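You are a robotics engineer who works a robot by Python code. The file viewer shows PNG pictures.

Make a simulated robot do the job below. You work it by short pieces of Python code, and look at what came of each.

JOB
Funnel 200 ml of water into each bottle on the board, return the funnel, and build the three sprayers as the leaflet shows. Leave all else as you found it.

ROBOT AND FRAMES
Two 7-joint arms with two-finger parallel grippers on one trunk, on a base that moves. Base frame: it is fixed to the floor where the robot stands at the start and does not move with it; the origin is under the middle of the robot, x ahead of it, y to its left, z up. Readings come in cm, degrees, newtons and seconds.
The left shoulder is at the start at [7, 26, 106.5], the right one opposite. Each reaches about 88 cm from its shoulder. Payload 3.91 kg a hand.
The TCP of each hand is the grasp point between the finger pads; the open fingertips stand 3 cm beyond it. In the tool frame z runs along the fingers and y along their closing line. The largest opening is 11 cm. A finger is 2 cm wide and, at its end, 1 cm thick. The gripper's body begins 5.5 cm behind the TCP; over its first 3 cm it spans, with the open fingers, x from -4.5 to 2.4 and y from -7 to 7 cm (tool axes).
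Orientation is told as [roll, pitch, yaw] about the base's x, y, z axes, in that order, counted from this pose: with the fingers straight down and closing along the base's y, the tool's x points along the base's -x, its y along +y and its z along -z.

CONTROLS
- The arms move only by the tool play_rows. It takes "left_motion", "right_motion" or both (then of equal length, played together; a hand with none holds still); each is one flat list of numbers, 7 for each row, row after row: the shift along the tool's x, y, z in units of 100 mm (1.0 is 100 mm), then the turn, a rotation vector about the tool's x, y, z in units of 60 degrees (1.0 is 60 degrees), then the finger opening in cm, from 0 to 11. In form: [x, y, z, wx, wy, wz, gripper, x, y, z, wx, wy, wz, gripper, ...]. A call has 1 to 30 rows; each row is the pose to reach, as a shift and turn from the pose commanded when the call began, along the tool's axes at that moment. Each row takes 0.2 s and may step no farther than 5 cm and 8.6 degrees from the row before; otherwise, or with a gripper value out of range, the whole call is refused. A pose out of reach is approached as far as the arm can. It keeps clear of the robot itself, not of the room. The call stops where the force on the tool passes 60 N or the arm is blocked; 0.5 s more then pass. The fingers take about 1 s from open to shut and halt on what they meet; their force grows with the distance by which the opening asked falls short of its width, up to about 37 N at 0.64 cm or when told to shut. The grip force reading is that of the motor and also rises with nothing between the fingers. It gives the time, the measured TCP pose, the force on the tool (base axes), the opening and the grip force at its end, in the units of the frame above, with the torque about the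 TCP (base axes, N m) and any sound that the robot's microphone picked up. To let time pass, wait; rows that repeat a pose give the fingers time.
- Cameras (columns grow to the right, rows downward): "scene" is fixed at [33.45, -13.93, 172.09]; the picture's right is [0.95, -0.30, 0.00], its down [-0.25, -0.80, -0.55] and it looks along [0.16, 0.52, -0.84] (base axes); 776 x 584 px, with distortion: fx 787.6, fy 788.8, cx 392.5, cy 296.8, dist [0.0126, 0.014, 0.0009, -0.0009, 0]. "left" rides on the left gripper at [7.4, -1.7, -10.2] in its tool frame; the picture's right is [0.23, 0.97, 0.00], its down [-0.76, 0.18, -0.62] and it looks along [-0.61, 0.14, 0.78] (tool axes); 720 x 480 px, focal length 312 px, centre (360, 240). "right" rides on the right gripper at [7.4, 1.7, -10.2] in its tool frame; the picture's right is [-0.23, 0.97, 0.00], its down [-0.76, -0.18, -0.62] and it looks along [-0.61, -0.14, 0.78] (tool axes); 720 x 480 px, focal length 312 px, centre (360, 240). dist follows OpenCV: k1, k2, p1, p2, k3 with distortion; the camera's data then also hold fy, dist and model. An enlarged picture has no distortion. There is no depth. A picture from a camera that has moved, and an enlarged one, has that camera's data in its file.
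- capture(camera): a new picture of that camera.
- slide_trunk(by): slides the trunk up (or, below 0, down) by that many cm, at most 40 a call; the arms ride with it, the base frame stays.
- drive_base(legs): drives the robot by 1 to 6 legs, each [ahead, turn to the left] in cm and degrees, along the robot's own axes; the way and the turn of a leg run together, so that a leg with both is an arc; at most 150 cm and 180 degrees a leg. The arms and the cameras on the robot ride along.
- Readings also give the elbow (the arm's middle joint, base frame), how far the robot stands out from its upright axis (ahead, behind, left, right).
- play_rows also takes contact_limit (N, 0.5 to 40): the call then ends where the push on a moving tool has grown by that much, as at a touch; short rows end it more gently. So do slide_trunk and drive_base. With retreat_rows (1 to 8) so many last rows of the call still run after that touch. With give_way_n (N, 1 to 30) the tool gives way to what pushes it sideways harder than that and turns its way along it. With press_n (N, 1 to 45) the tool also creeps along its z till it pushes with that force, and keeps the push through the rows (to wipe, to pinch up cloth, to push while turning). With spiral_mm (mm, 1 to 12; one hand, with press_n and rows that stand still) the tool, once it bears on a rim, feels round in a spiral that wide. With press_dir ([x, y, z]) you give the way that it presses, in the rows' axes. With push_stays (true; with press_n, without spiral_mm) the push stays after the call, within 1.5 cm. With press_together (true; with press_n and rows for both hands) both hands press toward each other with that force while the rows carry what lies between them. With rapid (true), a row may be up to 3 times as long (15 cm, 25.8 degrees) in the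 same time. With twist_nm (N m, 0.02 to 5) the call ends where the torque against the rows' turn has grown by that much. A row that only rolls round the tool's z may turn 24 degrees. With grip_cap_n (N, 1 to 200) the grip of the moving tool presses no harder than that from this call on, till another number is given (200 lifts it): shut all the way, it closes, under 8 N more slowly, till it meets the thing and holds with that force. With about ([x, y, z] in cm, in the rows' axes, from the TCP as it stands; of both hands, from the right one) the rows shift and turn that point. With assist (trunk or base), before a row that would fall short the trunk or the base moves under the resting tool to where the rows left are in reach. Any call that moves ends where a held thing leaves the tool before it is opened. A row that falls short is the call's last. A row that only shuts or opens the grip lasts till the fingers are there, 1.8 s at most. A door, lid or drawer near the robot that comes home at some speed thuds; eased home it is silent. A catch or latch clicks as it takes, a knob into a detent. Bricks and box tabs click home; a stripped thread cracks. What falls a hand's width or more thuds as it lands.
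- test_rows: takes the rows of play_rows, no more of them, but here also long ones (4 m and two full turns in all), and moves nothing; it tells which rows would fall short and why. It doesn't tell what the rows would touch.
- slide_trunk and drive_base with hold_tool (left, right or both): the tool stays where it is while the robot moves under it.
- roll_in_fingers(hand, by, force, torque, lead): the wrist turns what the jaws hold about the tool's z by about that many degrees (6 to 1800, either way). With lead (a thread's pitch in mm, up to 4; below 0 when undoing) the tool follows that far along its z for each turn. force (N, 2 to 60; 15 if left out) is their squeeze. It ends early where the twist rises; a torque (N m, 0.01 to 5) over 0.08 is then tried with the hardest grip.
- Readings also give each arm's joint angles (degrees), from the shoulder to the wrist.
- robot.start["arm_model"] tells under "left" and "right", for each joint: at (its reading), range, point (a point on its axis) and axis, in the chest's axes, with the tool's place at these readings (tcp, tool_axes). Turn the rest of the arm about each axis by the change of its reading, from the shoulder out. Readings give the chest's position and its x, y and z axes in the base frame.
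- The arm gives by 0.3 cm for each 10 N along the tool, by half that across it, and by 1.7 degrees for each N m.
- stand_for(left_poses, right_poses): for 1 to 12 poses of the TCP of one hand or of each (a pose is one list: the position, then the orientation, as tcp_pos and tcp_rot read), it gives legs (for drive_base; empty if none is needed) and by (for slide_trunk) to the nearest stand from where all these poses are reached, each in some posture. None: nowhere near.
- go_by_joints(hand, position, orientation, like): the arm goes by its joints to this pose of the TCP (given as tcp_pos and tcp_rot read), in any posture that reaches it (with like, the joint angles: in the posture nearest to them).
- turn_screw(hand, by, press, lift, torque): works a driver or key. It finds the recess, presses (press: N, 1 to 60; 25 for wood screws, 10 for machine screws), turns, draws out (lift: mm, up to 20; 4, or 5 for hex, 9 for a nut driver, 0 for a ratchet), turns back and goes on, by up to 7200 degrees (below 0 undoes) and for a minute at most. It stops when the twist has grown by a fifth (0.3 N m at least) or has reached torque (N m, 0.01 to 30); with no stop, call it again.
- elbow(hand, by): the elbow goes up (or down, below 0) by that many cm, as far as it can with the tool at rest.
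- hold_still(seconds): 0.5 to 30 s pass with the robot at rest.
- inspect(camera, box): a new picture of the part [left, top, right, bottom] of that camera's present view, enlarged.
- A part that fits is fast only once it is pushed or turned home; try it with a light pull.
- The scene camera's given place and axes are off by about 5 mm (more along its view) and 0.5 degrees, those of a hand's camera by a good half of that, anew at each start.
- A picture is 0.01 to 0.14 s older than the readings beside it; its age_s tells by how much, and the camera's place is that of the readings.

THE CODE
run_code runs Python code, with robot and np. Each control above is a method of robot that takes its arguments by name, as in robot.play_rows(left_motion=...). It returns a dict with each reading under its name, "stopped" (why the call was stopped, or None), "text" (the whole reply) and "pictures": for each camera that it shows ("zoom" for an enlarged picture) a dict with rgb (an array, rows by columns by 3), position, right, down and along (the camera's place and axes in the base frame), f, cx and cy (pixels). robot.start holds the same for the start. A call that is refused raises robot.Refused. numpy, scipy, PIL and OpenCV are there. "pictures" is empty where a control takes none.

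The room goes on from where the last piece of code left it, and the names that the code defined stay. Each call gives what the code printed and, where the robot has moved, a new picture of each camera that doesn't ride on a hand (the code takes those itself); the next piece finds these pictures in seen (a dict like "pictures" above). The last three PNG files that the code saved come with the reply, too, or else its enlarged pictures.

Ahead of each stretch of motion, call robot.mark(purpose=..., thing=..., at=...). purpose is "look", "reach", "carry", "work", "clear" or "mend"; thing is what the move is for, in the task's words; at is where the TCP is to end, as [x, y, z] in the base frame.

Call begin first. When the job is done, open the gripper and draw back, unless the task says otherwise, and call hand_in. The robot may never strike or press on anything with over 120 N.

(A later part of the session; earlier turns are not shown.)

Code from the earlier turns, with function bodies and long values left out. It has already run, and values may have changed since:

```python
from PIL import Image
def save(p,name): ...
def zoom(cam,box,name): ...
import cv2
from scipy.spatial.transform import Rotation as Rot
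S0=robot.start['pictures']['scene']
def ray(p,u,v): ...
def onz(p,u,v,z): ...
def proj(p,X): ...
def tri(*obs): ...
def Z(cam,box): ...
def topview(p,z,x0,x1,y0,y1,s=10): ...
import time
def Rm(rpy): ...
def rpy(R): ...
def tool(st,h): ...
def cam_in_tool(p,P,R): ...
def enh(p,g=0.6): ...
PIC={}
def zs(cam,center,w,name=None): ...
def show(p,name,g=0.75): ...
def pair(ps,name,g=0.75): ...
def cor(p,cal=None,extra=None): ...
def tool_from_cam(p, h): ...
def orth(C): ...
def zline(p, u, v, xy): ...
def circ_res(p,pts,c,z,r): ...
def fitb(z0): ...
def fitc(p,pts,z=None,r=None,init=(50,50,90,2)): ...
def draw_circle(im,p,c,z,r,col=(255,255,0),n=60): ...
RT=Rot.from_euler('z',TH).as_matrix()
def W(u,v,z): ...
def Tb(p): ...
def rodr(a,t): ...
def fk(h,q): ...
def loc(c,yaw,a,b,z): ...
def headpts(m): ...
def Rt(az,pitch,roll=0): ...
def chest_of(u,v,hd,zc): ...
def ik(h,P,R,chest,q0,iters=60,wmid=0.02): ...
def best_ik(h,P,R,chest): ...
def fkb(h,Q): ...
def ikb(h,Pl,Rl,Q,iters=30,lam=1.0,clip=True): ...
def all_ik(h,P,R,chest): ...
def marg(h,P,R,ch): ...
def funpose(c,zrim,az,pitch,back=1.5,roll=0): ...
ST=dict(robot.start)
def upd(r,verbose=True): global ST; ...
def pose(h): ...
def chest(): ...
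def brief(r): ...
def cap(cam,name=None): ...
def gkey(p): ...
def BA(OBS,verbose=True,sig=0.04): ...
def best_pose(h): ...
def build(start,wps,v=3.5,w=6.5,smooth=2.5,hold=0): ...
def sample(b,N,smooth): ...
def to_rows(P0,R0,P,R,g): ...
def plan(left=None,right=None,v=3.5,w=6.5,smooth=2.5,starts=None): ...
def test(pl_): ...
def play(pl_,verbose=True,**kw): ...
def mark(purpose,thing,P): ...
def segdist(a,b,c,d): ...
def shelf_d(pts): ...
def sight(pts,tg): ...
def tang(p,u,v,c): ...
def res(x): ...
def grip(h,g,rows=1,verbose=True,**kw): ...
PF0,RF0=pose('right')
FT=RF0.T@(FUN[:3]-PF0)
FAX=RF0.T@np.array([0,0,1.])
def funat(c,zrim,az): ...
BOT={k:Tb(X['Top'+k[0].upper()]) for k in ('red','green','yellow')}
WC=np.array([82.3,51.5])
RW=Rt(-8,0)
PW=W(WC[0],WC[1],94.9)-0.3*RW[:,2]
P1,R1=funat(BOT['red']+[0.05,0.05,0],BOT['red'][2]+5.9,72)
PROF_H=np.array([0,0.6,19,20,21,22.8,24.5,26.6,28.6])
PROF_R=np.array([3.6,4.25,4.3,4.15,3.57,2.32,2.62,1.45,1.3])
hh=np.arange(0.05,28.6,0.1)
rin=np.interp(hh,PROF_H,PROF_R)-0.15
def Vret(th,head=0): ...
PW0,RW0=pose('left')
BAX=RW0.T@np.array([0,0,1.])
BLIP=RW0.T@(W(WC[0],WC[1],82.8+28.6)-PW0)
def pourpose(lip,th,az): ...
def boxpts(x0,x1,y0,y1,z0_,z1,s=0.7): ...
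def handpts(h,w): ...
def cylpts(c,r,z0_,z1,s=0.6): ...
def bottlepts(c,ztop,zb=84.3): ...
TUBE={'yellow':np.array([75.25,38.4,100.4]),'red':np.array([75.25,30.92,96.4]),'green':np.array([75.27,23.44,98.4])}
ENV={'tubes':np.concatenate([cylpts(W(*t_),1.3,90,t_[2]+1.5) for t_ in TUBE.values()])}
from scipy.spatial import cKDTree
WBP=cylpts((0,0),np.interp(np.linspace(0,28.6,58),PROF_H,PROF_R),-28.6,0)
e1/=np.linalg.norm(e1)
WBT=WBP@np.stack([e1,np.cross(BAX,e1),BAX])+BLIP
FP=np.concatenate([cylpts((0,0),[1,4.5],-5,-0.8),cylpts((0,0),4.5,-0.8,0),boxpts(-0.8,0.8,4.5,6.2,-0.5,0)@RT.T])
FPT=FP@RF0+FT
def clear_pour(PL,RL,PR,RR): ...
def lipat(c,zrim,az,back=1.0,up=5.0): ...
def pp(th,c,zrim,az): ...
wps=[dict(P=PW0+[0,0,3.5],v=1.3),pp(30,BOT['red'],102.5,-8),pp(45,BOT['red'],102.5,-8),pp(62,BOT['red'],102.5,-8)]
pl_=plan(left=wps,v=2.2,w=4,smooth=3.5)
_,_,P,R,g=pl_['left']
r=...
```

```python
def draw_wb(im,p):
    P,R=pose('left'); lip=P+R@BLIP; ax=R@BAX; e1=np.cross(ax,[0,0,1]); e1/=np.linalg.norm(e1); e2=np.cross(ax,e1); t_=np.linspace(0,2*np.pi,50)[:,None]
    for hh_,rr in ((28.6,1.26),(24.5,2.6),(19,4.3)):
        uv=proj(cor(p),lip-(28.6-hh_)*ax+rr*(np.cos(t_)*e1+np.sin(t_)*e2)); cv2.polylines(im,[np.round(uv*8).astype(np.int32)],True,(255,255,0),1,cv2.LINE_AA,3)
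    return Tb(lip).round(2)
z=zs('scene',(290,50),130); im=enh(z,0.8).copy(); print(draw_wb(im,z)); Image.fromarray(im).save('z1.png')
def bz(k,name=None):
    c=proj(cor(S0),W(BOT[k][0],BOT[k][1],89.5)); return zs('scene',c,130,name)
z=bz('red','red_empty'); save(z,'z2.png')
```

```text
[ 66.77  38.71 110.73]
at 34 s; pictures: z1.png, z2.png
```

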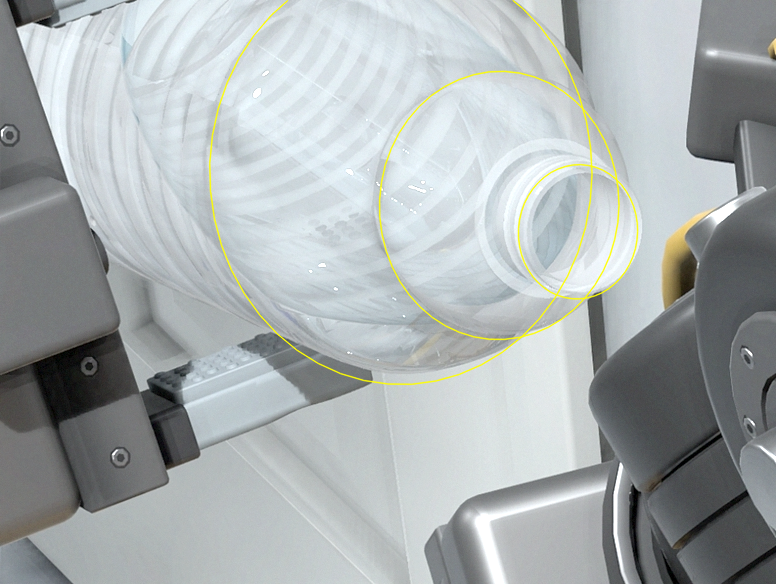

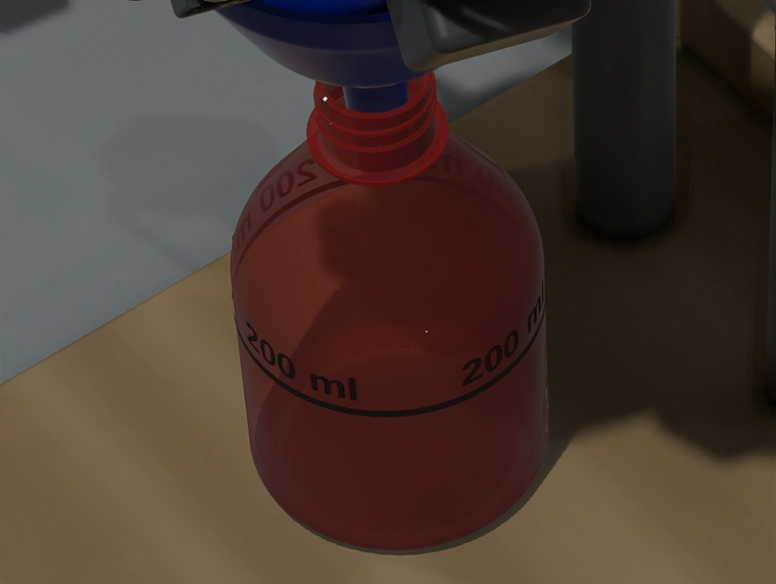

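```python
CMD={'left':(pl_['left'][2][-1],pl_['left'][3][-1])}
POUR=dict(c=BOT['red'],zrim=102.5,az=-8,th=62.,k='red'); LOG=[]
def tilt(th,w=1.5,smooth=2,verbose=False):
    th0=POUR['th']; n=max(1,int(abs(th-th0)/4)+1)
    wps=[pp(t_,POUR['c'],POUR['zrim'],POUR['az']) for t_ in np.linspace(th0,th,n+1)[1:]]
    pl_=plan(left=wps,v=3,w=w,smooth=smooth,starts=CMD)
    r=play(pl_,verbose); CMD['left']=(pl_['left'][2][-1],pl_['left'][3][-1]); POUR['th']=th
    LOG.append((r['clock'],th,real_th(),r['left_contact_force'][2],r['stopped']))
    return r
def real_th(): return round(float(np.degrees(np.arccos((pose('left')[1]@BAX)[2]))),2)
mark('work','pour water into the red bottle',pp(82,BOT['red'],102.5,-8)['P'])
tilt(77,w=1.6)
zf=zs('right',(340,150),420); zb=bz('red'); zl_=zs('scene',(310,70),130)
print(LOG); show(zf,'z1.png',0.7); save(zb,'z2.png'); show(zl_,'z3.png',1)
```

```text
[(38.3, 77, 76.47, -8.6, None)]
at 39 s; pictures: scene, z1.png, z2.png, z3.png
```

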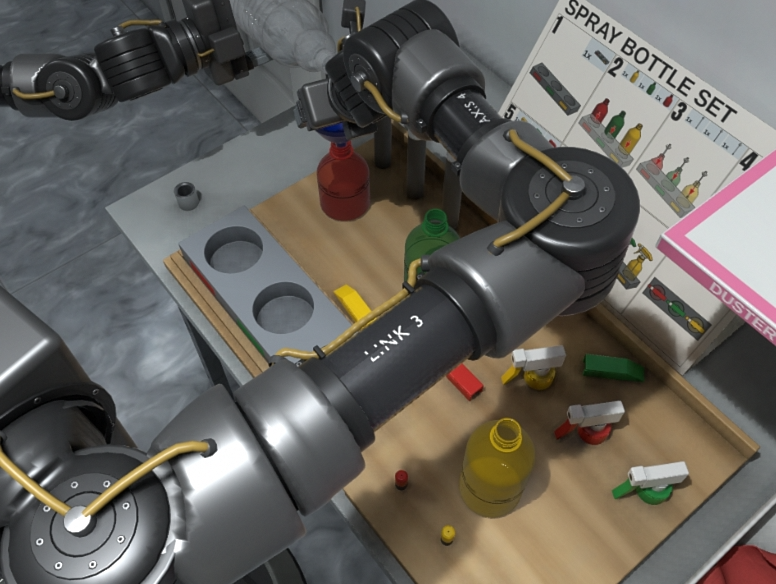

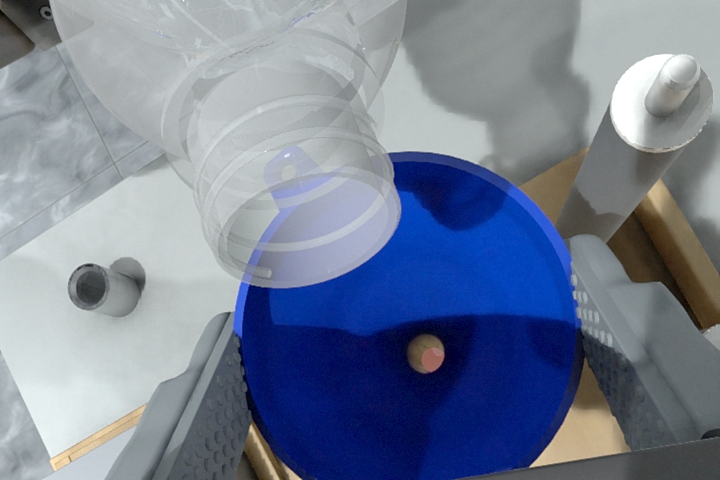

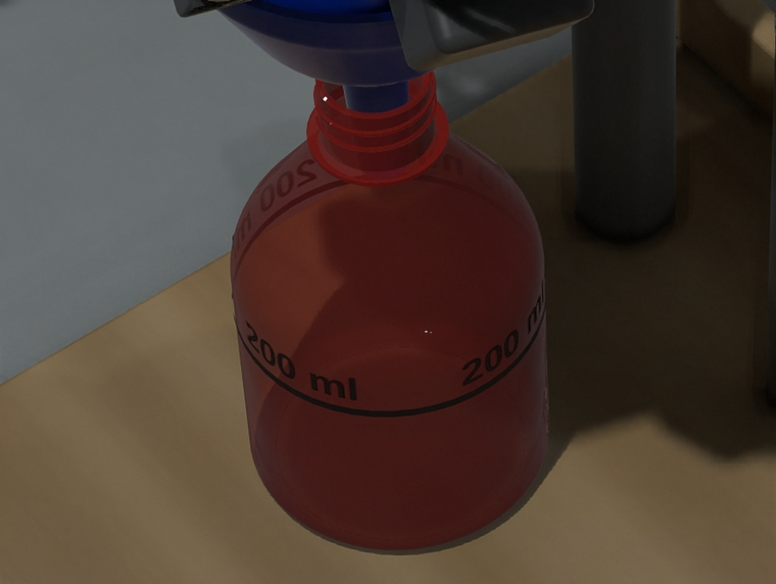

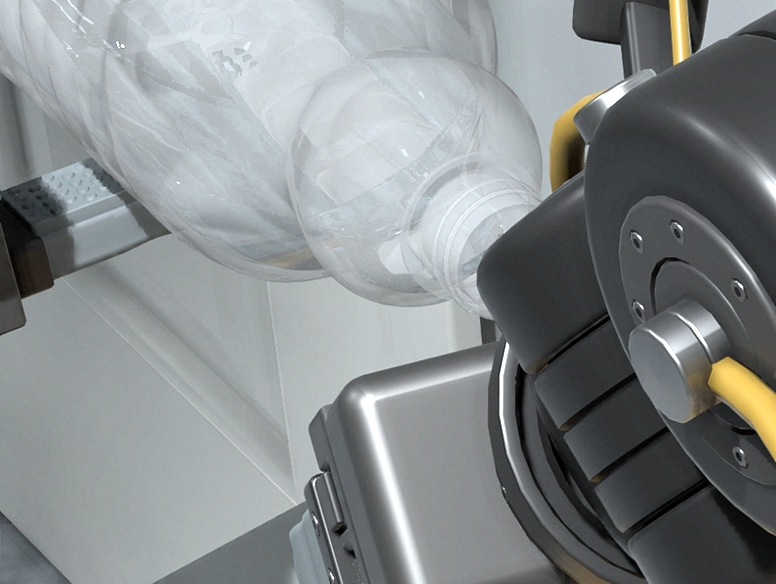

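```python
PIC['red_empty']=zb
tilt(82,w=0.8)
fr=[]
for i in range(2):
    fr.append((ST['clock'],zs('right',(340,150),420),bz('red')))
    r=upd(robot.hold_still(seconds=1.0),False); LOG.append((r['clock'],POUR['th'],real_th(),r['left_contact_force'][2],r['right_contact_force'][2]))
fr.append((ST['clock'],zs('right',(340,150),420),bz('red')))
print(LOG,r['text'][-200:])
pair([f[1] for f in fr[::2]],'z1.png',0.7)
Image.fromarray(np.hstack([enh(f[2],0.7)[:,200:600] for f in fr])).save('z2.png')
Image.fromarray(np.hstack([np.clip(128+8*(f[2]['rgb'].astype(float)-PIC['red_empty']['rgb']),0,255).astype(np.uint8)[:,200:600] for f in fr])).save('z3.png')
```

```text
[(38.3, 77, 76.47, -8.6, None), (43.4, 82, 81.57, -9.0, None), (44.6, 82, 81.57, -9.0, 0.4), (45.9, 82, 81.57, -8.7, 0.1)] x, y, heading: [0.82, 21.97, 33.6]
stands out: [69.0, 28.4, 57.4, 41.0]
chest position: [0.94, 21.87, 122.58]
chest axes: [[0.8317, 0.5552, -0.0013], [-0.5552, 0.8317, -0.0005], [0.0008, 0.0012, 1.0]]
at 46 s; pictures: scene, z1.png, z2.png, z3.png
```

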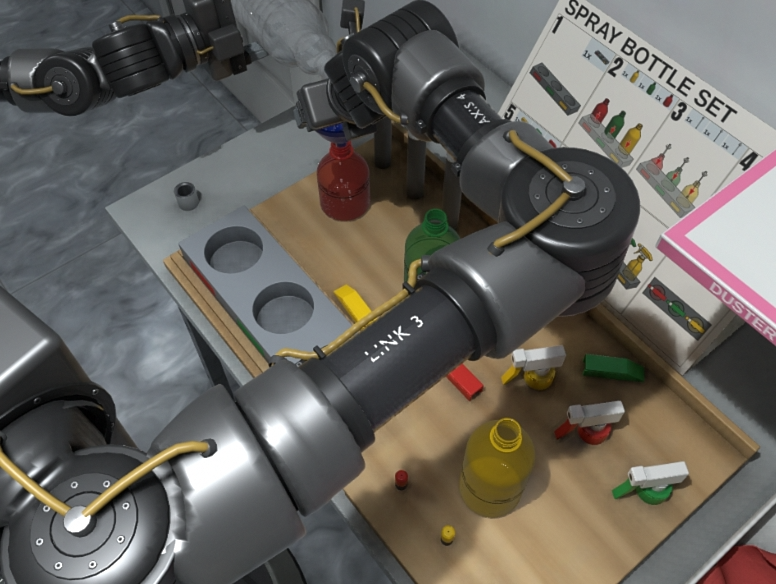

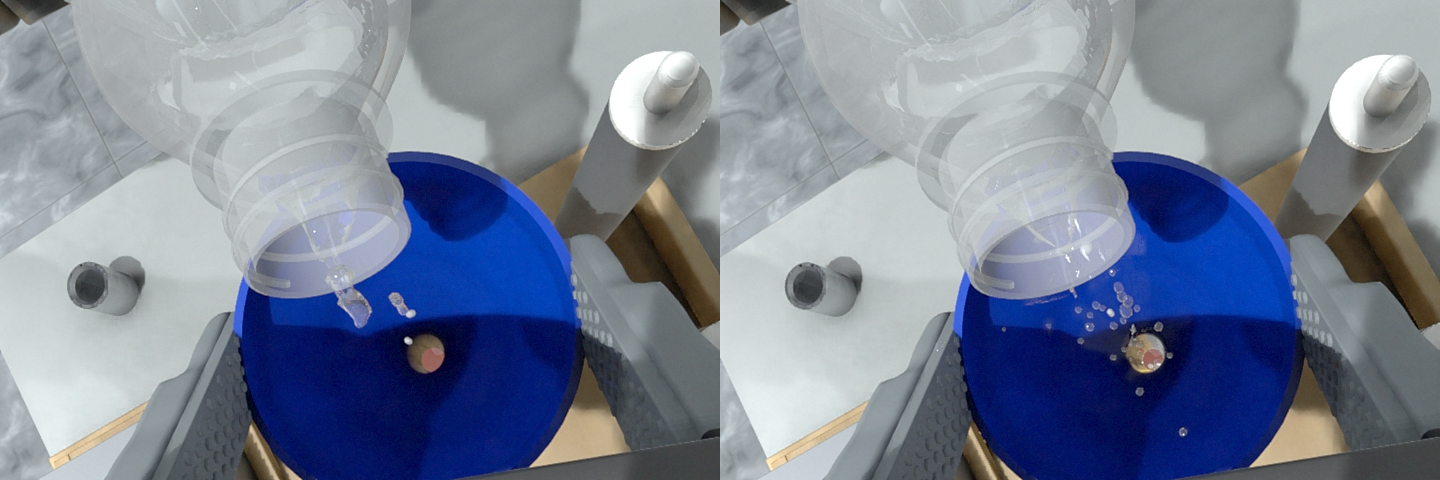

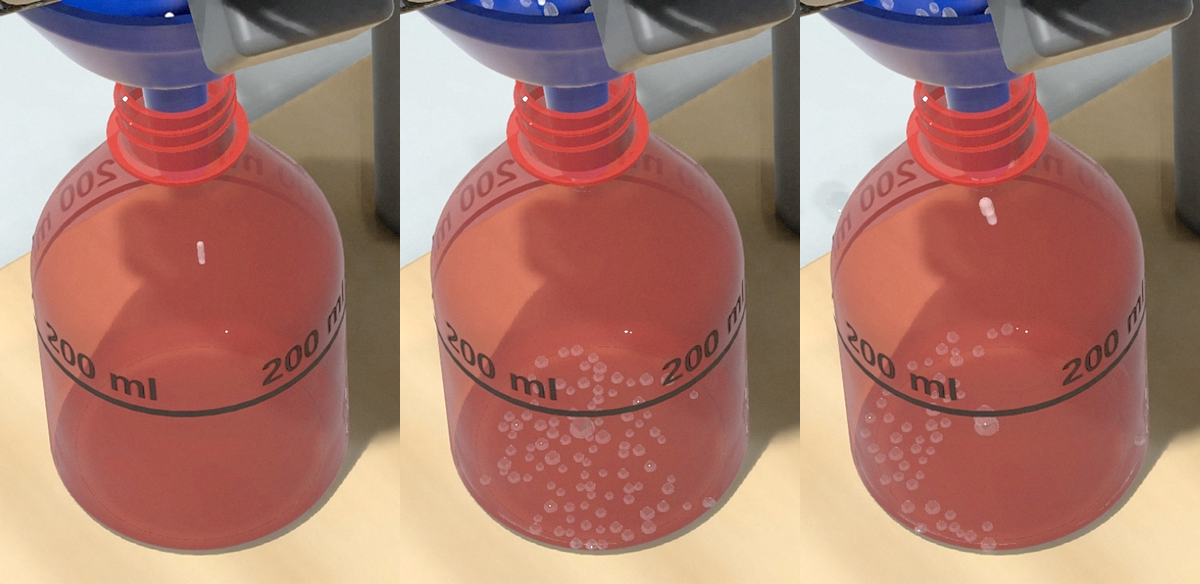

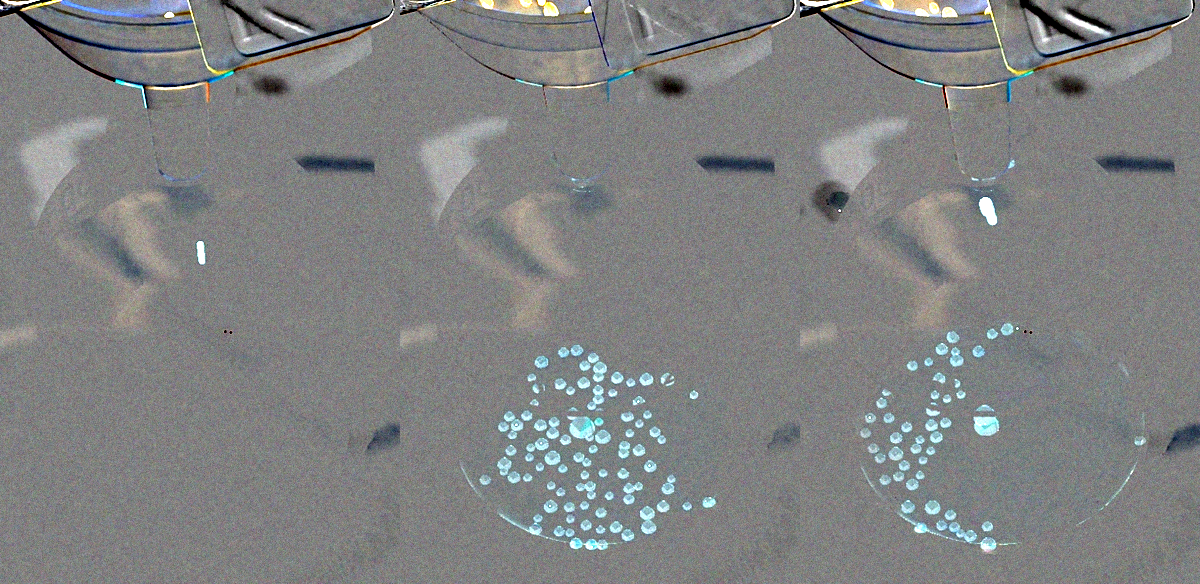

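```python
tilt(85.5,w=1.2,smooth=1)
fr=[]
for i in range(2):
    fr.append((ST['clock'],zs('right',(340,150),420),bz('red')))
    r=upd(robot.hold_still(seconds=1.2),False); LOG.append((r['clock'],POUR['th'],real_th(),r['left_contact_force'][2],r['right_contact_force'][2]))
fr.append((ST['clock'],zs('right',(340,150),420),bz('red')))
print(LOG[-3:])
pair([f[1] for f in fr[::2]],'z1.png',0.7)
def dif(p,ref,k=8): return np.clip(128+k*(p['rgb'].astype(float)-ref['rgb']),0,255).astype(np.uint8)
Image.fromarray(np.hstack([enh(f[2],0.7)[:,200:600] for f in fr])).save('z2.png')
Image.fromarray(np.hstack([dif(f[2],PIC['red_empty'])[:,200:600] for f in fr])).save('z3.png')
print(Tb(onz(cor(fr[0][2]),235,200,82.8)))
```

```text
[(50.0, 85.5, 85.17, -9.0, None), (51.5, 85.5, 85.17, -8.2, 0.4), (52.9, 85.5, 85.17, -8.9, -0.2)]
[68.40359126 45.58615827 82.8       ]
at 53 s; pictures: scene, z1.png, z2.png, z3.png
```

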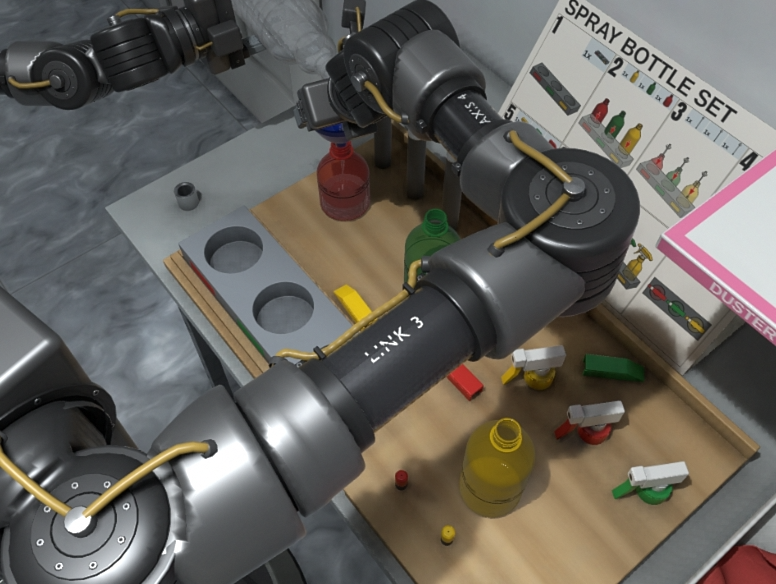

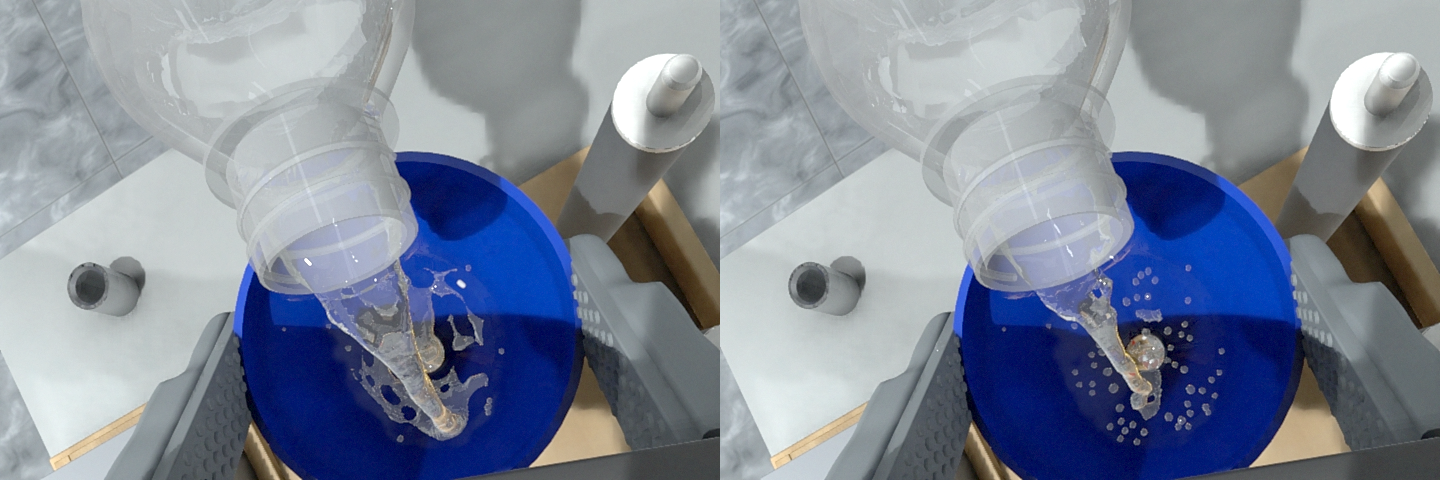

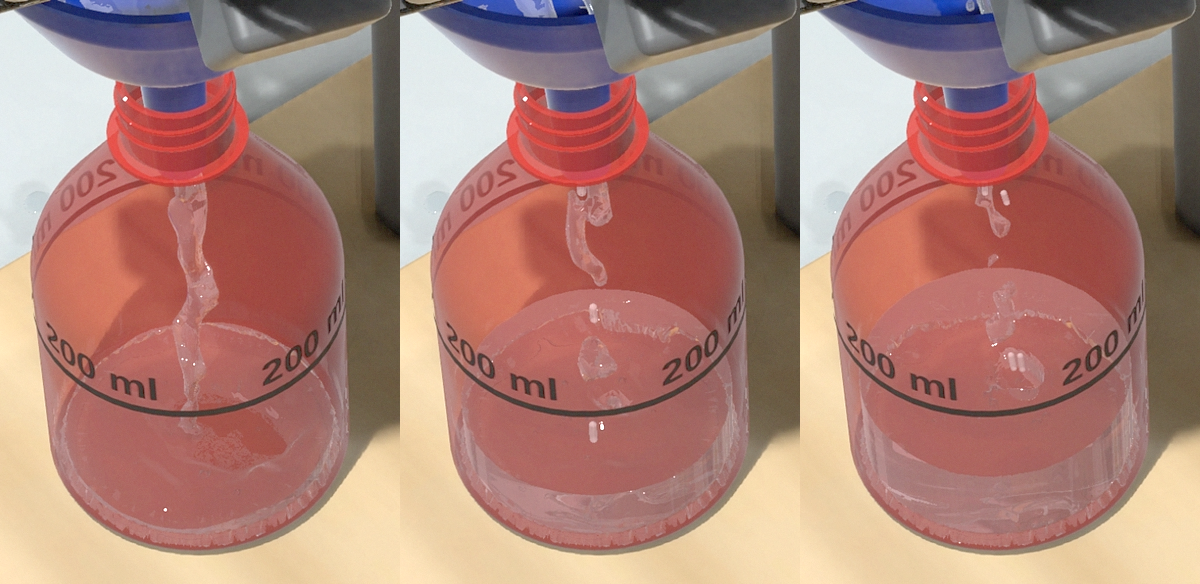

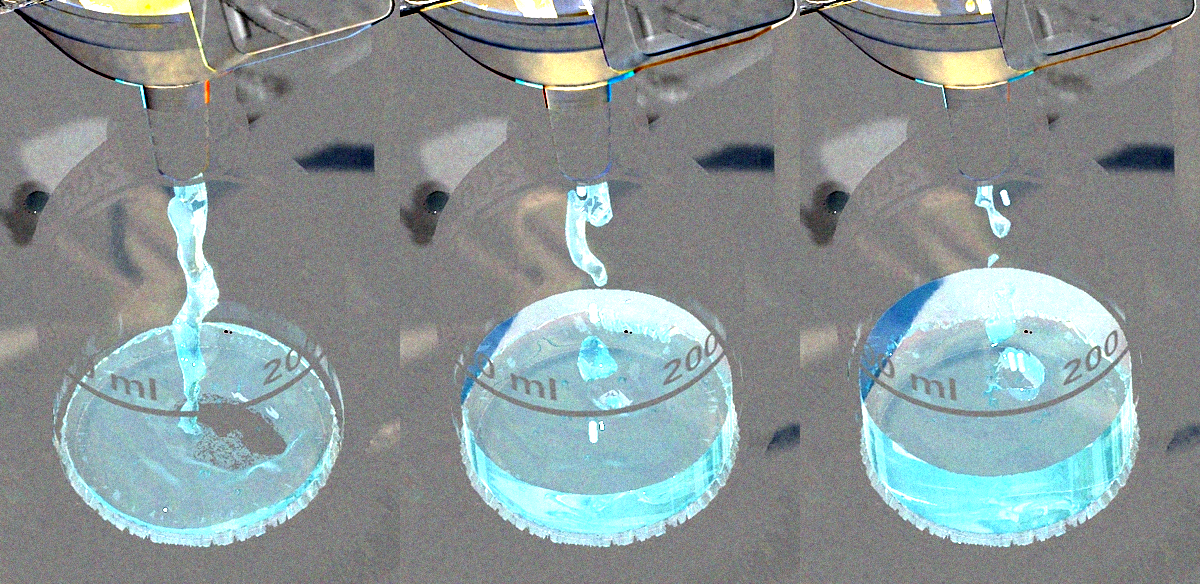

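```python
from scipy.ndimage import map_coordinates, gaussian_filter
def level(p,ref,k,rws=(3.3,),ret=False,c=None):
    D=(p['rgb'].astype(float)-ref['rgb'])[...,2]
    D=gaussian_filter(np.clip(D,-3,25),1.0)
    q=cor(p); c=W(*BOT[k])[:2] if c is None else c; dv=c-q['position'][:2]; a0=np.arctan2(dv[1],dv[0])
    ang=a0+np.radians(np.linspace(-60,60,41)); zs_=np.arange(84.6,91.5,0.02); out=[]
    for rw in rws:
        Pb=np.stack(np.broadcast_arrays(c[0]+rw*np.cos(ang)[None],c[1]+rw*np.sin(ang)[None],zs_[:,None]),-1)
        uv=proj(q,Pb.reshape(-1,3)); vb=map_coordinates(D,[uv[:,1],uv[:,0]],order=1).reshape(len(zs_),-1)
        Pf_=np.stack(np.broadcast_arrays(c[0]-rw*np.cos(ang)[None],c[1]-rw*np.sin(ang)[None],zs_[:,None]),-1)
        uv=proj(q,Pf_.reshape(-1,3)); vf=map_coordinates(D,[uv[:,1],uv[:,0]],order=1).reshape(len(zs_),-1)
        n=5; eb=np.median(vb[:-2*n]-vb[2*n:],axis=1); ef=np.median(vf[:-2*n]-vf[2*n:],axis=1)
        eb=gaussian_filter(eb,2); ef=gaussian_filter(ef,2)
        ib=eb.argmax(); lo,hi=max(0,ib-30),min(len(ef),ib+30); jf=lo+ef[lo:hi].argmax()
        out.append((rw,round(zs_[ib+n]-84.3,2),round(eb[ib],1),round(zs_[jf+n]-84.3,2),round(ef[jf],1)))
    return out
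for f in fr: print(level(f[2],PIC['red_empty'],'red',(3.2,3.3,3.4)))
```

```text
[(3.2, np.float64(0.52), np.float64(13.0), np.float64(0.56), np.float64(6.8)), (3.3, np.float64(0.4), np.float64(10.1), np.float64(0.72), np.float64(6.6)), (3.4, np.float64(0.4), np.float64(1.0), np.float64(0.9), np.float64(4.4))]
[(3.2, np.float64(1.76), np.float64(13.5), np.float64(1.78), np.float64(8.7)), (3.3, np.float64(1.64), np.float64(13.3), np.float64(1.92), np.float64(9.1)), (3.4, np.float64(1.5), np.float64(12.7), np.float64(2.08), np.float64(9.1))]
[(3.2, np.float64(2.5), np.float64(13.1), np.float64(2.52), np.float64(8.2)), (3.3, np.float64(2.36), np.float64(10.8), np.float64(2.66), np.float64(7.2)), (3.4, np.float64(2.24), np.float64(8.0), np.float64(2.8), np.float64(6.1))]
at 53 s; pictures: none, as the robot has not moved
```

```python
def vol(h): return 200*(h-0.2)/(5.33-0.2)
FR=[]
def measure(k):
    c=proj(cor(S0),W(BOT[k][0],BOT[k][1],89.5)); w=130; h=w*584/776
    x0=int(round(min(max(c[0]-w/2,0),776-w))); y0=int(round(min(max(c[1]-h/2,0),584-h)))
    t0=time.time(); p=Z('scene',[x0,y0,int(x0+w),int(y0+h)]); p['cam']='scene'
    o=level(p,PIC[k+'_empty'],k,(3.2,))[0]
    h_=(o[1]+o[3])/2 if abs(o[1]-o[3])<0.2 else o[1]
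    FR.append((ST['clock'],p,o,vol(h_))); return vol(h_),o
def pour_loop(k,target=199,lead=0.85,back=9,tmax=25,qmin=9):
    t0=ST['clock']; hist=[]
    while True:
        V,o=measure(k); t_=ST['clock']; hist.append((t_,V))
        q=(hist[-1][1]-hist[-2][1])/(hist[-1][0]-hist[-2][0]) if len(hist)>1 else 20
        print('t',t_,'th',POUR['th'],real_th(),'V',round(V),'q',round(q,1),[float(x) for x in o[1:]])
        rem=(target-V)/max(q*0.9,3)-lead
        if rem<0.65 or t_-t0>tmax or o[2]<2:
            if 0.05<rem<0.65: time.sleep(rem)
            break
        if len(hist)>2 and q<qmin and target-V>15: tilt(POUR['th']+0.5,w=1,smooth=0.01)
        else: upd(robot.hold_still(seconds=0.5),False)
    tilt(POUR['th']-back,w=5,smooth=1)
tilt(87,w=1.0,smooth=0.5)
pour_loop('red')
upd(robot.hold_still(seconds=1.0)); print(measure('red'))
im=enh(FR[-1][1],0.7).copy(); draw_circle(im,FR[-1][1],W(*BOT['red']),84.3+5.33,3.2); Image.fromarray(im).save('z1.png')
show(cap('right'),'z2.png')
```

```text
t 56.9 th 87 86.67 V 148 q 20 [4.0, 15.0, 4.58, 6.3]
t 57.7 th 87 86.67 V 162 q 17.5 [4.38, 14.6, 4.34, 8.3]
t 58.3 th 87 86.67 V 173 q 18.8 [4.7, 13.2, 4.6, 12.4]
t 59.0 th 87 86.67 V 189 q 22.8 [5.06, 12.5, 4.6, 12.3]
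t 61.2 stopped: None
  left uvz [ 68.42  52.8  104.72] z [ 0.991 -0.135 -0.003] x [ 0.131  0.969 -0.21 ] w 7.84 gf 27.5 F [0.3, -0.3, -7.3] T [-0.23, -0.02, -0.03] q [43.1, 42.2, -61.7, 111.0, 19.4, -34.1, -28.8]
  right uvz [ 66.18  35.03 103.06] z [ 0.197  0.606 -0.771] x [0.242 0.732 0.637] w 8.32 gf 11.2 F [-0.1, 0.0, -0.3] T [0.0, 0.02, -0.01] q [92.6, 18.3, -91.1, 95.8, -51.3, -9.6, -74.2]
(np.float64(218.32358674463939), (3.2, np.float64(5.8), np.float64(5.1), np.float64(6.26), np.float64(0.0)))
at 62 s; pictures: scene, z1.png, z2.png
```

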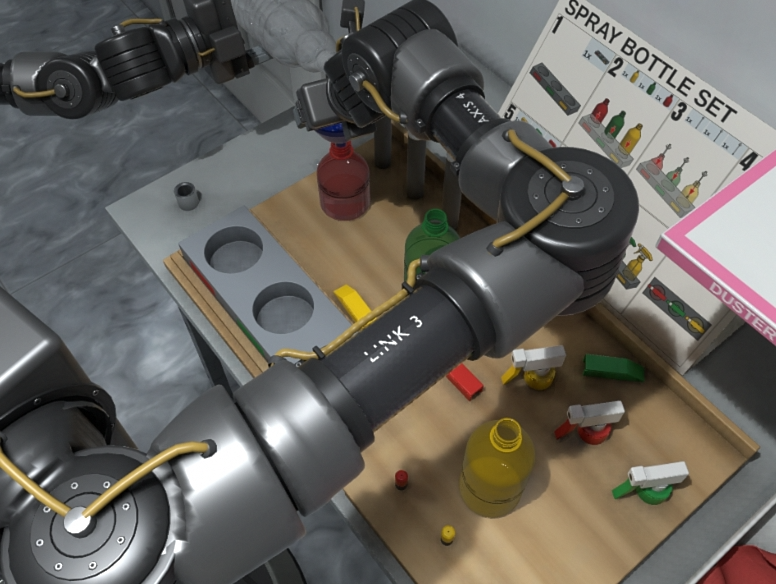

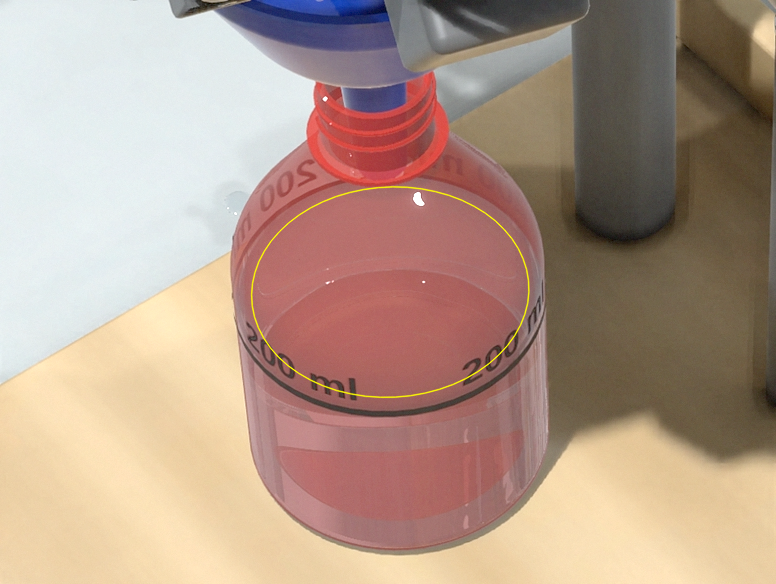

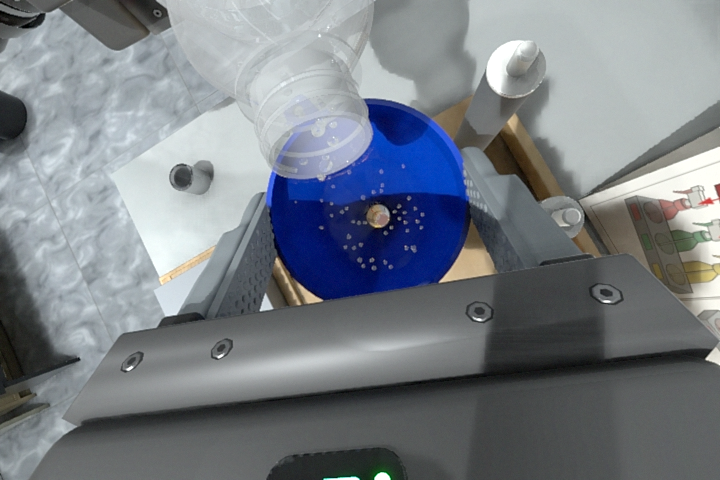

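```python
V,o=measure('red'); p=FR[-1][1]
print(level(p,PIC['red_empty'],'red',(3.2,3.3,3.4,3.5,3.55)))
Image.fromarray(np.hstack([dif(f[1],PIC['red_empty'],5)[100:,200:600] for f in (FR[1],FR[3],FR[-1])])).save('z1.png')
z=zs('scene',proj(cor(S0),W(BOT['red'][0],BOT['red'][1],89.3)),66); show(z,'z2.png',0.9)
```

```text
[(3.2, np.float64(5.78), np.float64(4.4), np.float64(5.18), np.float64(0.1)), (3.3, np.float64(5.66), np.float64(4.5), np.float64(5.26), np.float64(0.6)), (3.4, np.float64(5.54), np.float64(5.0), np.float64(4.94), np.float64(1.2)), (3.5, np.float64(5.42), np.float64(4.8), np.float64(4.94), np.float64(8.7)), (3.55, np.float64(5.34), np.float64(4.5), np.float64(5.02), np.float64(9.5))]
at 62 s; pictures: z1.png, z2.png
```

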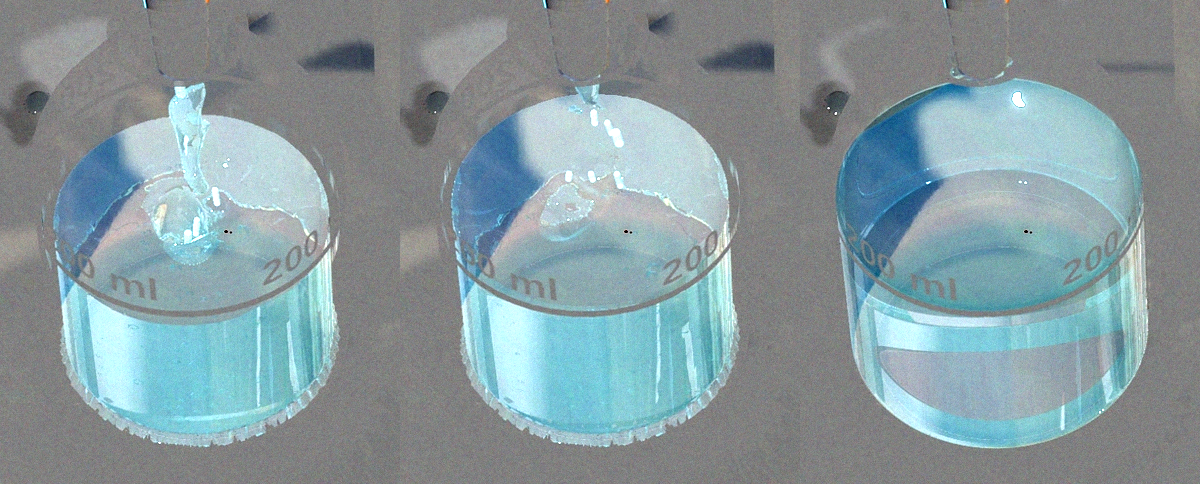

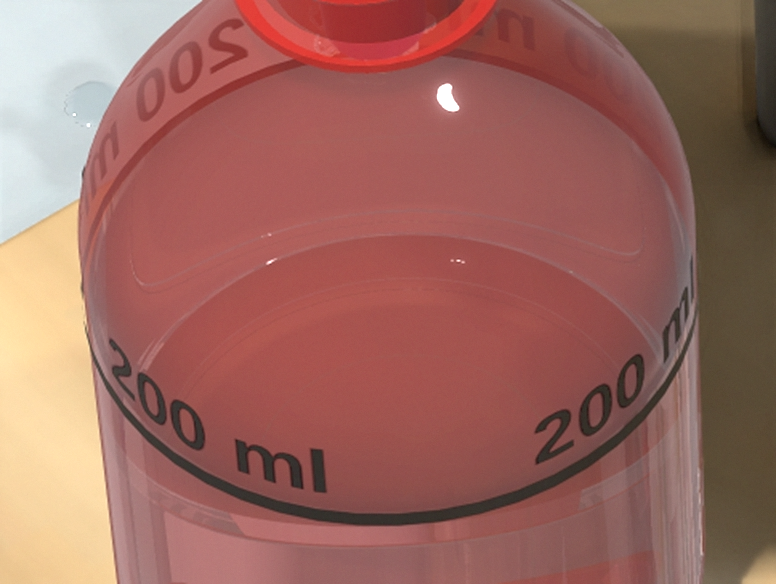

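```python
def track(h,P,R,q0=None,ch=None):
    """follow a path by damped least squares from the present joints (a guess at the arm's posture)"""
    cp,cR=ch or chest(); q=np.array([q0 if q0 is not None else ST[h+'_joint angles']],float); out=[]
    for p,r_ in zip(P,R):
        q,e,pts=ikb(h,cR.T@(p-cp),cR.T@r_,q,iters=6); out.append((q[0].copy(),e[0],pts[0]@cR.T+cp))
    return out
for az in (55,65,75):
    P2,R2=funat(BOT['green'],BOT['green'][2]+5.9,az); Q,m,pts=all_ik('right',P2,R2,chest())
    k=np.where(m>10)[0]; k=k[np.argsort(pts[k,3,2])]
    for i in k[::max(1,len(k)//2)]: print(az,Q[i].round(0),Tb(pts[i,3]).round(0),'shelf',shelf_d(pts[i]).round(1),'sight',sight(pts[i],W(*BOT['green'][:2],89.6)).round(1))
P2,R2=funat(BOT['green'],BOT['green'][2]+5.9,62)
for az in (-8,-3,2):
    for th in (77,85,91):
        d=pp(th,BOT['green'],104.4,az); print(az,th,Tb(d['P']).round(1),clear_pour(d['P'],d['R'],P2,R2),round(marg('left',d['P'],d['R'],chest())))
print(Tb(ST['right_elbow']),shelf_d(track('right',[pose('right')[0]],[pose('right')[1]])[0][2]))
```

```text
55 [ 82.  42. -69. 119. -72. -19. -62.] [ 56. -20. 119.] shelf 9.1 sight 7.2
55 [ 107.   42. -107.  121.  -46.  -15.  -58.] [ 55. -20. 130.] shelf 11.2 sight 7.2
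65 [ 79.  43. -65. 115. -71. -11. -76.] [ 55. -21. 118.] shelf 8.0 sight 8.3
65 [100.  45. -97. 117. -49.  -7. -72.] [ 55. -22. 127.] shelf 9.3 sight 8.3
75 [ 80.  44. -67. 111. -68.  -3. -88.] [ 55. -21. 119.] shelf 6.8 sight 9.4
75 [ 99.  46. -96. 112. -48.   2. -84.] [ 54. -22. 126.] shelf 8.0 sight 9.4
75 [ 113.   42. -120.  113.  -31.    4.  -79.] [ 54. -21. 133.] shelf 9.2 sight 9.4
-8 77 [ 68.9  34.6 106.7] {'wb-tubes': 1.2, 'wb-fun': 1.8, 'wb-rh': 3.4, 'lh-tubes': 4.1, 'lh-red': 3.0} 34
-8 85 [ 69.   35.  107.9] {'wb-tubes': 2.7, 'wb-fun': 2.0, 'wb-rh': 3.6, 'lh-tubes': 3.4, 'lh-red': 4.4} 33
-8 91 [ 69.   35.2 109.1] {'wb-tubes': 4.1, 'wb-fun': 1.9, 'wb-rh': 3.6, 'lh-tubes': 3.3} 32
-3 77 [ 67.4  34.7 106.7] {'wb-tubes': 2.8, 'wb-fun': 1.8, 'wb-rh': 3.2, 'lh-red': 3.6} 30
-3 85 [ 67.4  35.1 107.9] {'wb-tubes': 4.0, 'wb-fun': 2.0, 'wb-rh': 3.5, 'lh-tubes': 4.4} 30
-3 91 [ 67.5  35.3 109.1] {'wb-fun': 1.9, 'wb-rh': 3.5, 'lh-tubes': 4.3} 29
2 77 [ 65.9  34.7 106.7] {'wb-fun': 1.8, 'wb-rh': 3.1, 'lh-red': 3.6} 23
2 85 [ 65.9  35.1 107.9] {'wb-fun': 2.0, 'wb-rh': 3.3} 22
2 91 [ 65.9  35.3 109.1] {'wb-fun': 1.9, 'wb-rh': 3.3} 23
[ 58.92364544  -4.54719782 124.25      ] 8.511765673388853
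at 62 s; pictures: none, as the robot has not moved
```

```python
def transfer(k,azR,azL,thh,lift=6.8):
    c0,zr0,azL0=POUR['c'],POUR['zrim'],POUR['az']; c1=BOT[k]; zr1=c1[2]+5.9; zup=zr1+4.3
    azR0=POUR.get('azR',72)
    rs=[];ls=[]
    for f,zz,v_ in ((0,zr0+4.5,1.3),(0.25,zup,2.2),(1,zup,2.2)):
        c=c0+(c1-c0)*f; P,R=funat(c,zz,azR0+(azR-azR0)*f); d=pp(thh,c,zz,azL0+(azL-azL0)*f)
        n=np.linalg.norm(P-(rs[-1]['P'] if rs else pose('right')[0]))/v_
        rs.append(dict(P=P,R=R,n=n,v=9,w=9)); ls.append(dict(d,n=n,v=9,w=9))
    pl_=plan(left=ls,right=rs,smooth=4,starts=CMD)
    print([clear_pour(pl_['left'][2][i],pl_['left'][3][i],pl_['right'][2][i],pl_['right'][3][i]) for i in range(0,len(pl_['left'][2]),3)])
    print('shelf',[round(shelf_d(o[2]),1) for o in track('right',pl_['right'][2],pl_['right'][3])])
    return pl_,dict(c=c1,zrim=zup,az=azL,azR=azR,th=thh,k=k)
pl_,NP=transfer('green',56,0,78)
r=test(pl_)
```

```text
[{'wb-fun': 1.9, 'wb-rh': 3.4}, {'wb-fun': 1.9, 'wb-rh': 3.5}, {'wb-fun': 1.8, 'wb-rh': 3.6}, {'wb-fun': 1.8, 'wb-rh': 3.3}, {'wb-fun': 1.8, 'wb-rh': 3.1}, {'wb-fun': 1.8, 'wb-rh': 3.0}]
shelf [np.float64(8.5), np.float64(8.6), np.float64(8.7), np.float64(9.0), np.float64(9.2), np.float64(9.3), np.float64(9.5), np.float64(9.7), np.float64(10.0), np.float64(10.3), np.float64(10.6), np.float64(10.9), np.float64(11.3), np.float64(11.6), np.float64(11.9), np.float64(12.0), np.float64(12.1)]
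17 rows: every row is in reach
at 62 s; pictures: scene
```

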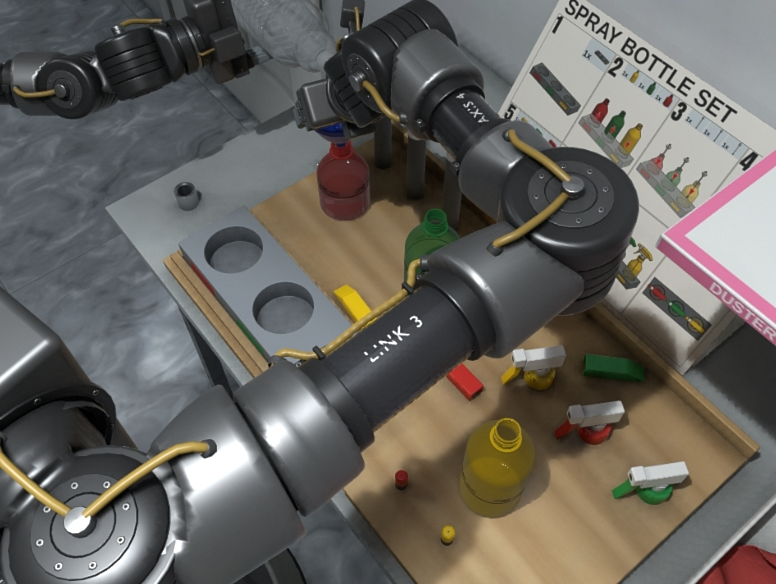

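```python
_,_,P,R,g=pl_['right']; tips=[Tb(p+r_@(FT-8.6*FAX)) for p,r_ in zip(P,R)]; print(np.round(tips[:8],2).tolist())
mark('carry','funnel',P[-1])
r=play(pl_); POUR.update(NP); CMD['left']=(pl_['left'][2][-1],pl_['left'][3][-1])
def spoutview(k,name):
    z=zs('scene',proj(cor(S0),W(BOT[k][0],BOT[k][1],BOT[k][2]+1.5)),80); im=enh(z,0.7).copy(); draw_circle(im,z,W(*BOT[k]),BOT[k][2],1.29)
    P,R=pose('right'); c_=P+R@FT; ax=R@FAX; draw_circle(im,z,c_-8.6*ax,(c_-8.6*ax)[2],0.57,(0,255,0)); print('tip',Tb(c_-8.6*ax).round(2),BOT[k].round(2))
    Image.fromarray(im).save(name)
spoutview('green','z1.png'); show(cap('right'),'z2.png')
```

```text
[[66.4, 35.8, 93.89], [66.39, 35.79, 94.34], [66.38, 35.78, 95.09], [66.37, 35.75, 96.14], [66.36, 35.42, 97.26], [66.37, 34.63, 98.27], [66.39, 33.36, 99.1], [66.44, 31.59, 99.64]]
t 66.7 stopped: None
  left uvz [ 66.56  34.5  111.06] z [ 1.     0.005 -0.   ] x [-0.005  0.977 -0.211] w 7.84 gf 27.7 F [-0.5, -0.3, -8.6] T [-0.22, -0.04, -0.02] q [41.5, 4.2, -66.1, 115.2, 69.1, -52.9, -92.7]
  right uvz [ 66.24  16.49 109.4 ] z [ 0.352  0.537 -0.767] x [0.426 0.638 0.641] w 8.32 gf 11.4 F [0.0, 0.4, -0.1] T [-0.03, -0.03, -0.03] q [100.3, 43.9, -87.5, 119.6, -60.8, -10.3, -58.1]
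   left joints allow a turn about the tool's z of: [80.0, -160.0] / right joints allow a turn about the tool's z of: [230.0, -110.0]
  err left [ 0.05 -0.24 -0.05] [-0.23 -0.22  0.25]
  err right [-0.09 -0.14 -0.03] [0.13 0.19 0.39]
tip [ 66.68  17.23 100.08] [66.81 17.34 98.51]
at 67 s; pictures: scene, z1.png, z2.png
```

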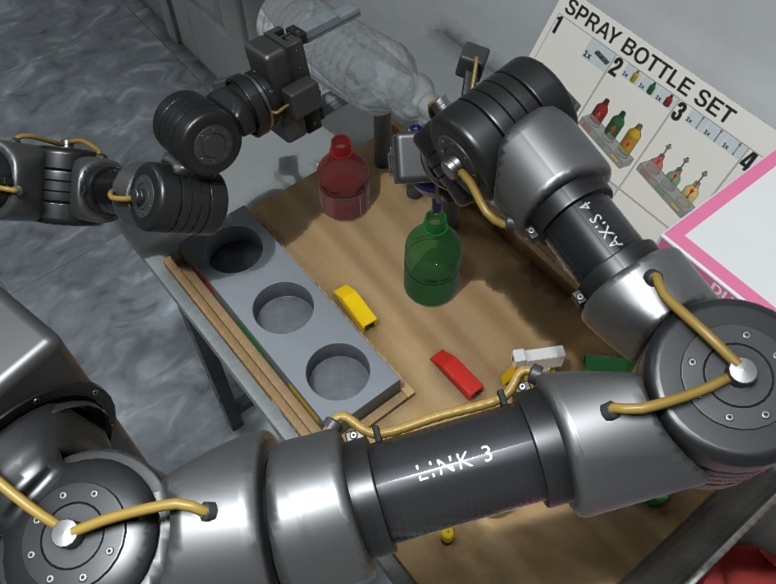

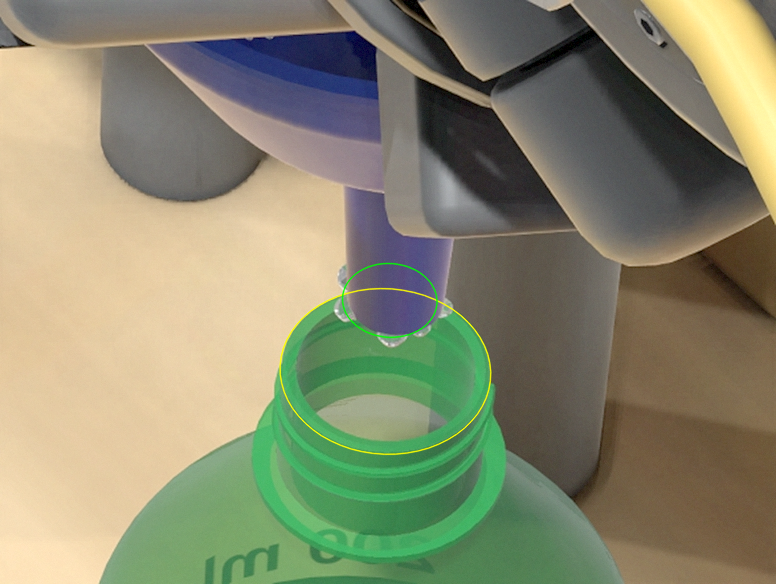

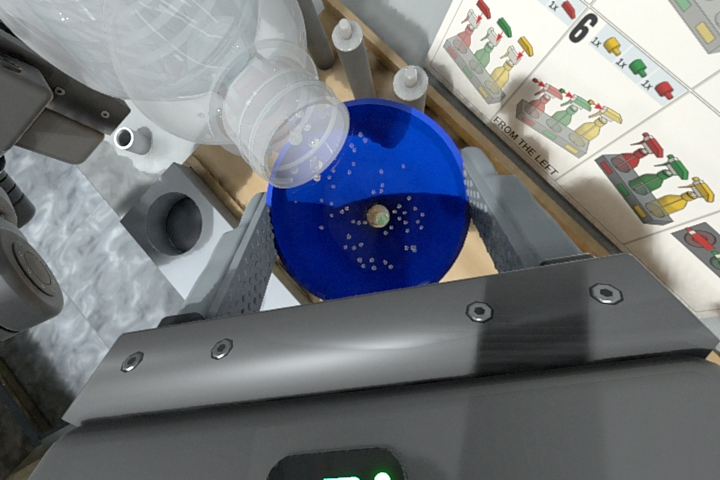

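```python
def links(h):
    cp,cR=chest(); return (fk(h,ST[h+'_joint angles'])[2]@cR.T+cp)
for h in ('left','right'): print(h,(links(h)@RT).round(1).tolist())
print(shelf_d(links('right')))
```

```text
left [[11.4, 39.8, 122.5], [9.8, 46.8, 122.5], [16.9, 49.3, 114.1], [35.2, 52.5, 94.9], [42.8, 32.8, 105.1], [47.5, 34.4, 111.1], [53.0, 34.4, 111.1]]
right [[19.6, 3.1, 122.5], [21.2, -4.0, 122.5], [30.7, -9.9, 124.0], [54.6, -21.1, 127.9], [58.1, 2.0, 130.4], [59.5, 6.2, 124.1], [61.4, 9.2, 119.9]]
12.214709422613026
at 67 s; pictures: none, as the robot has not moved
```

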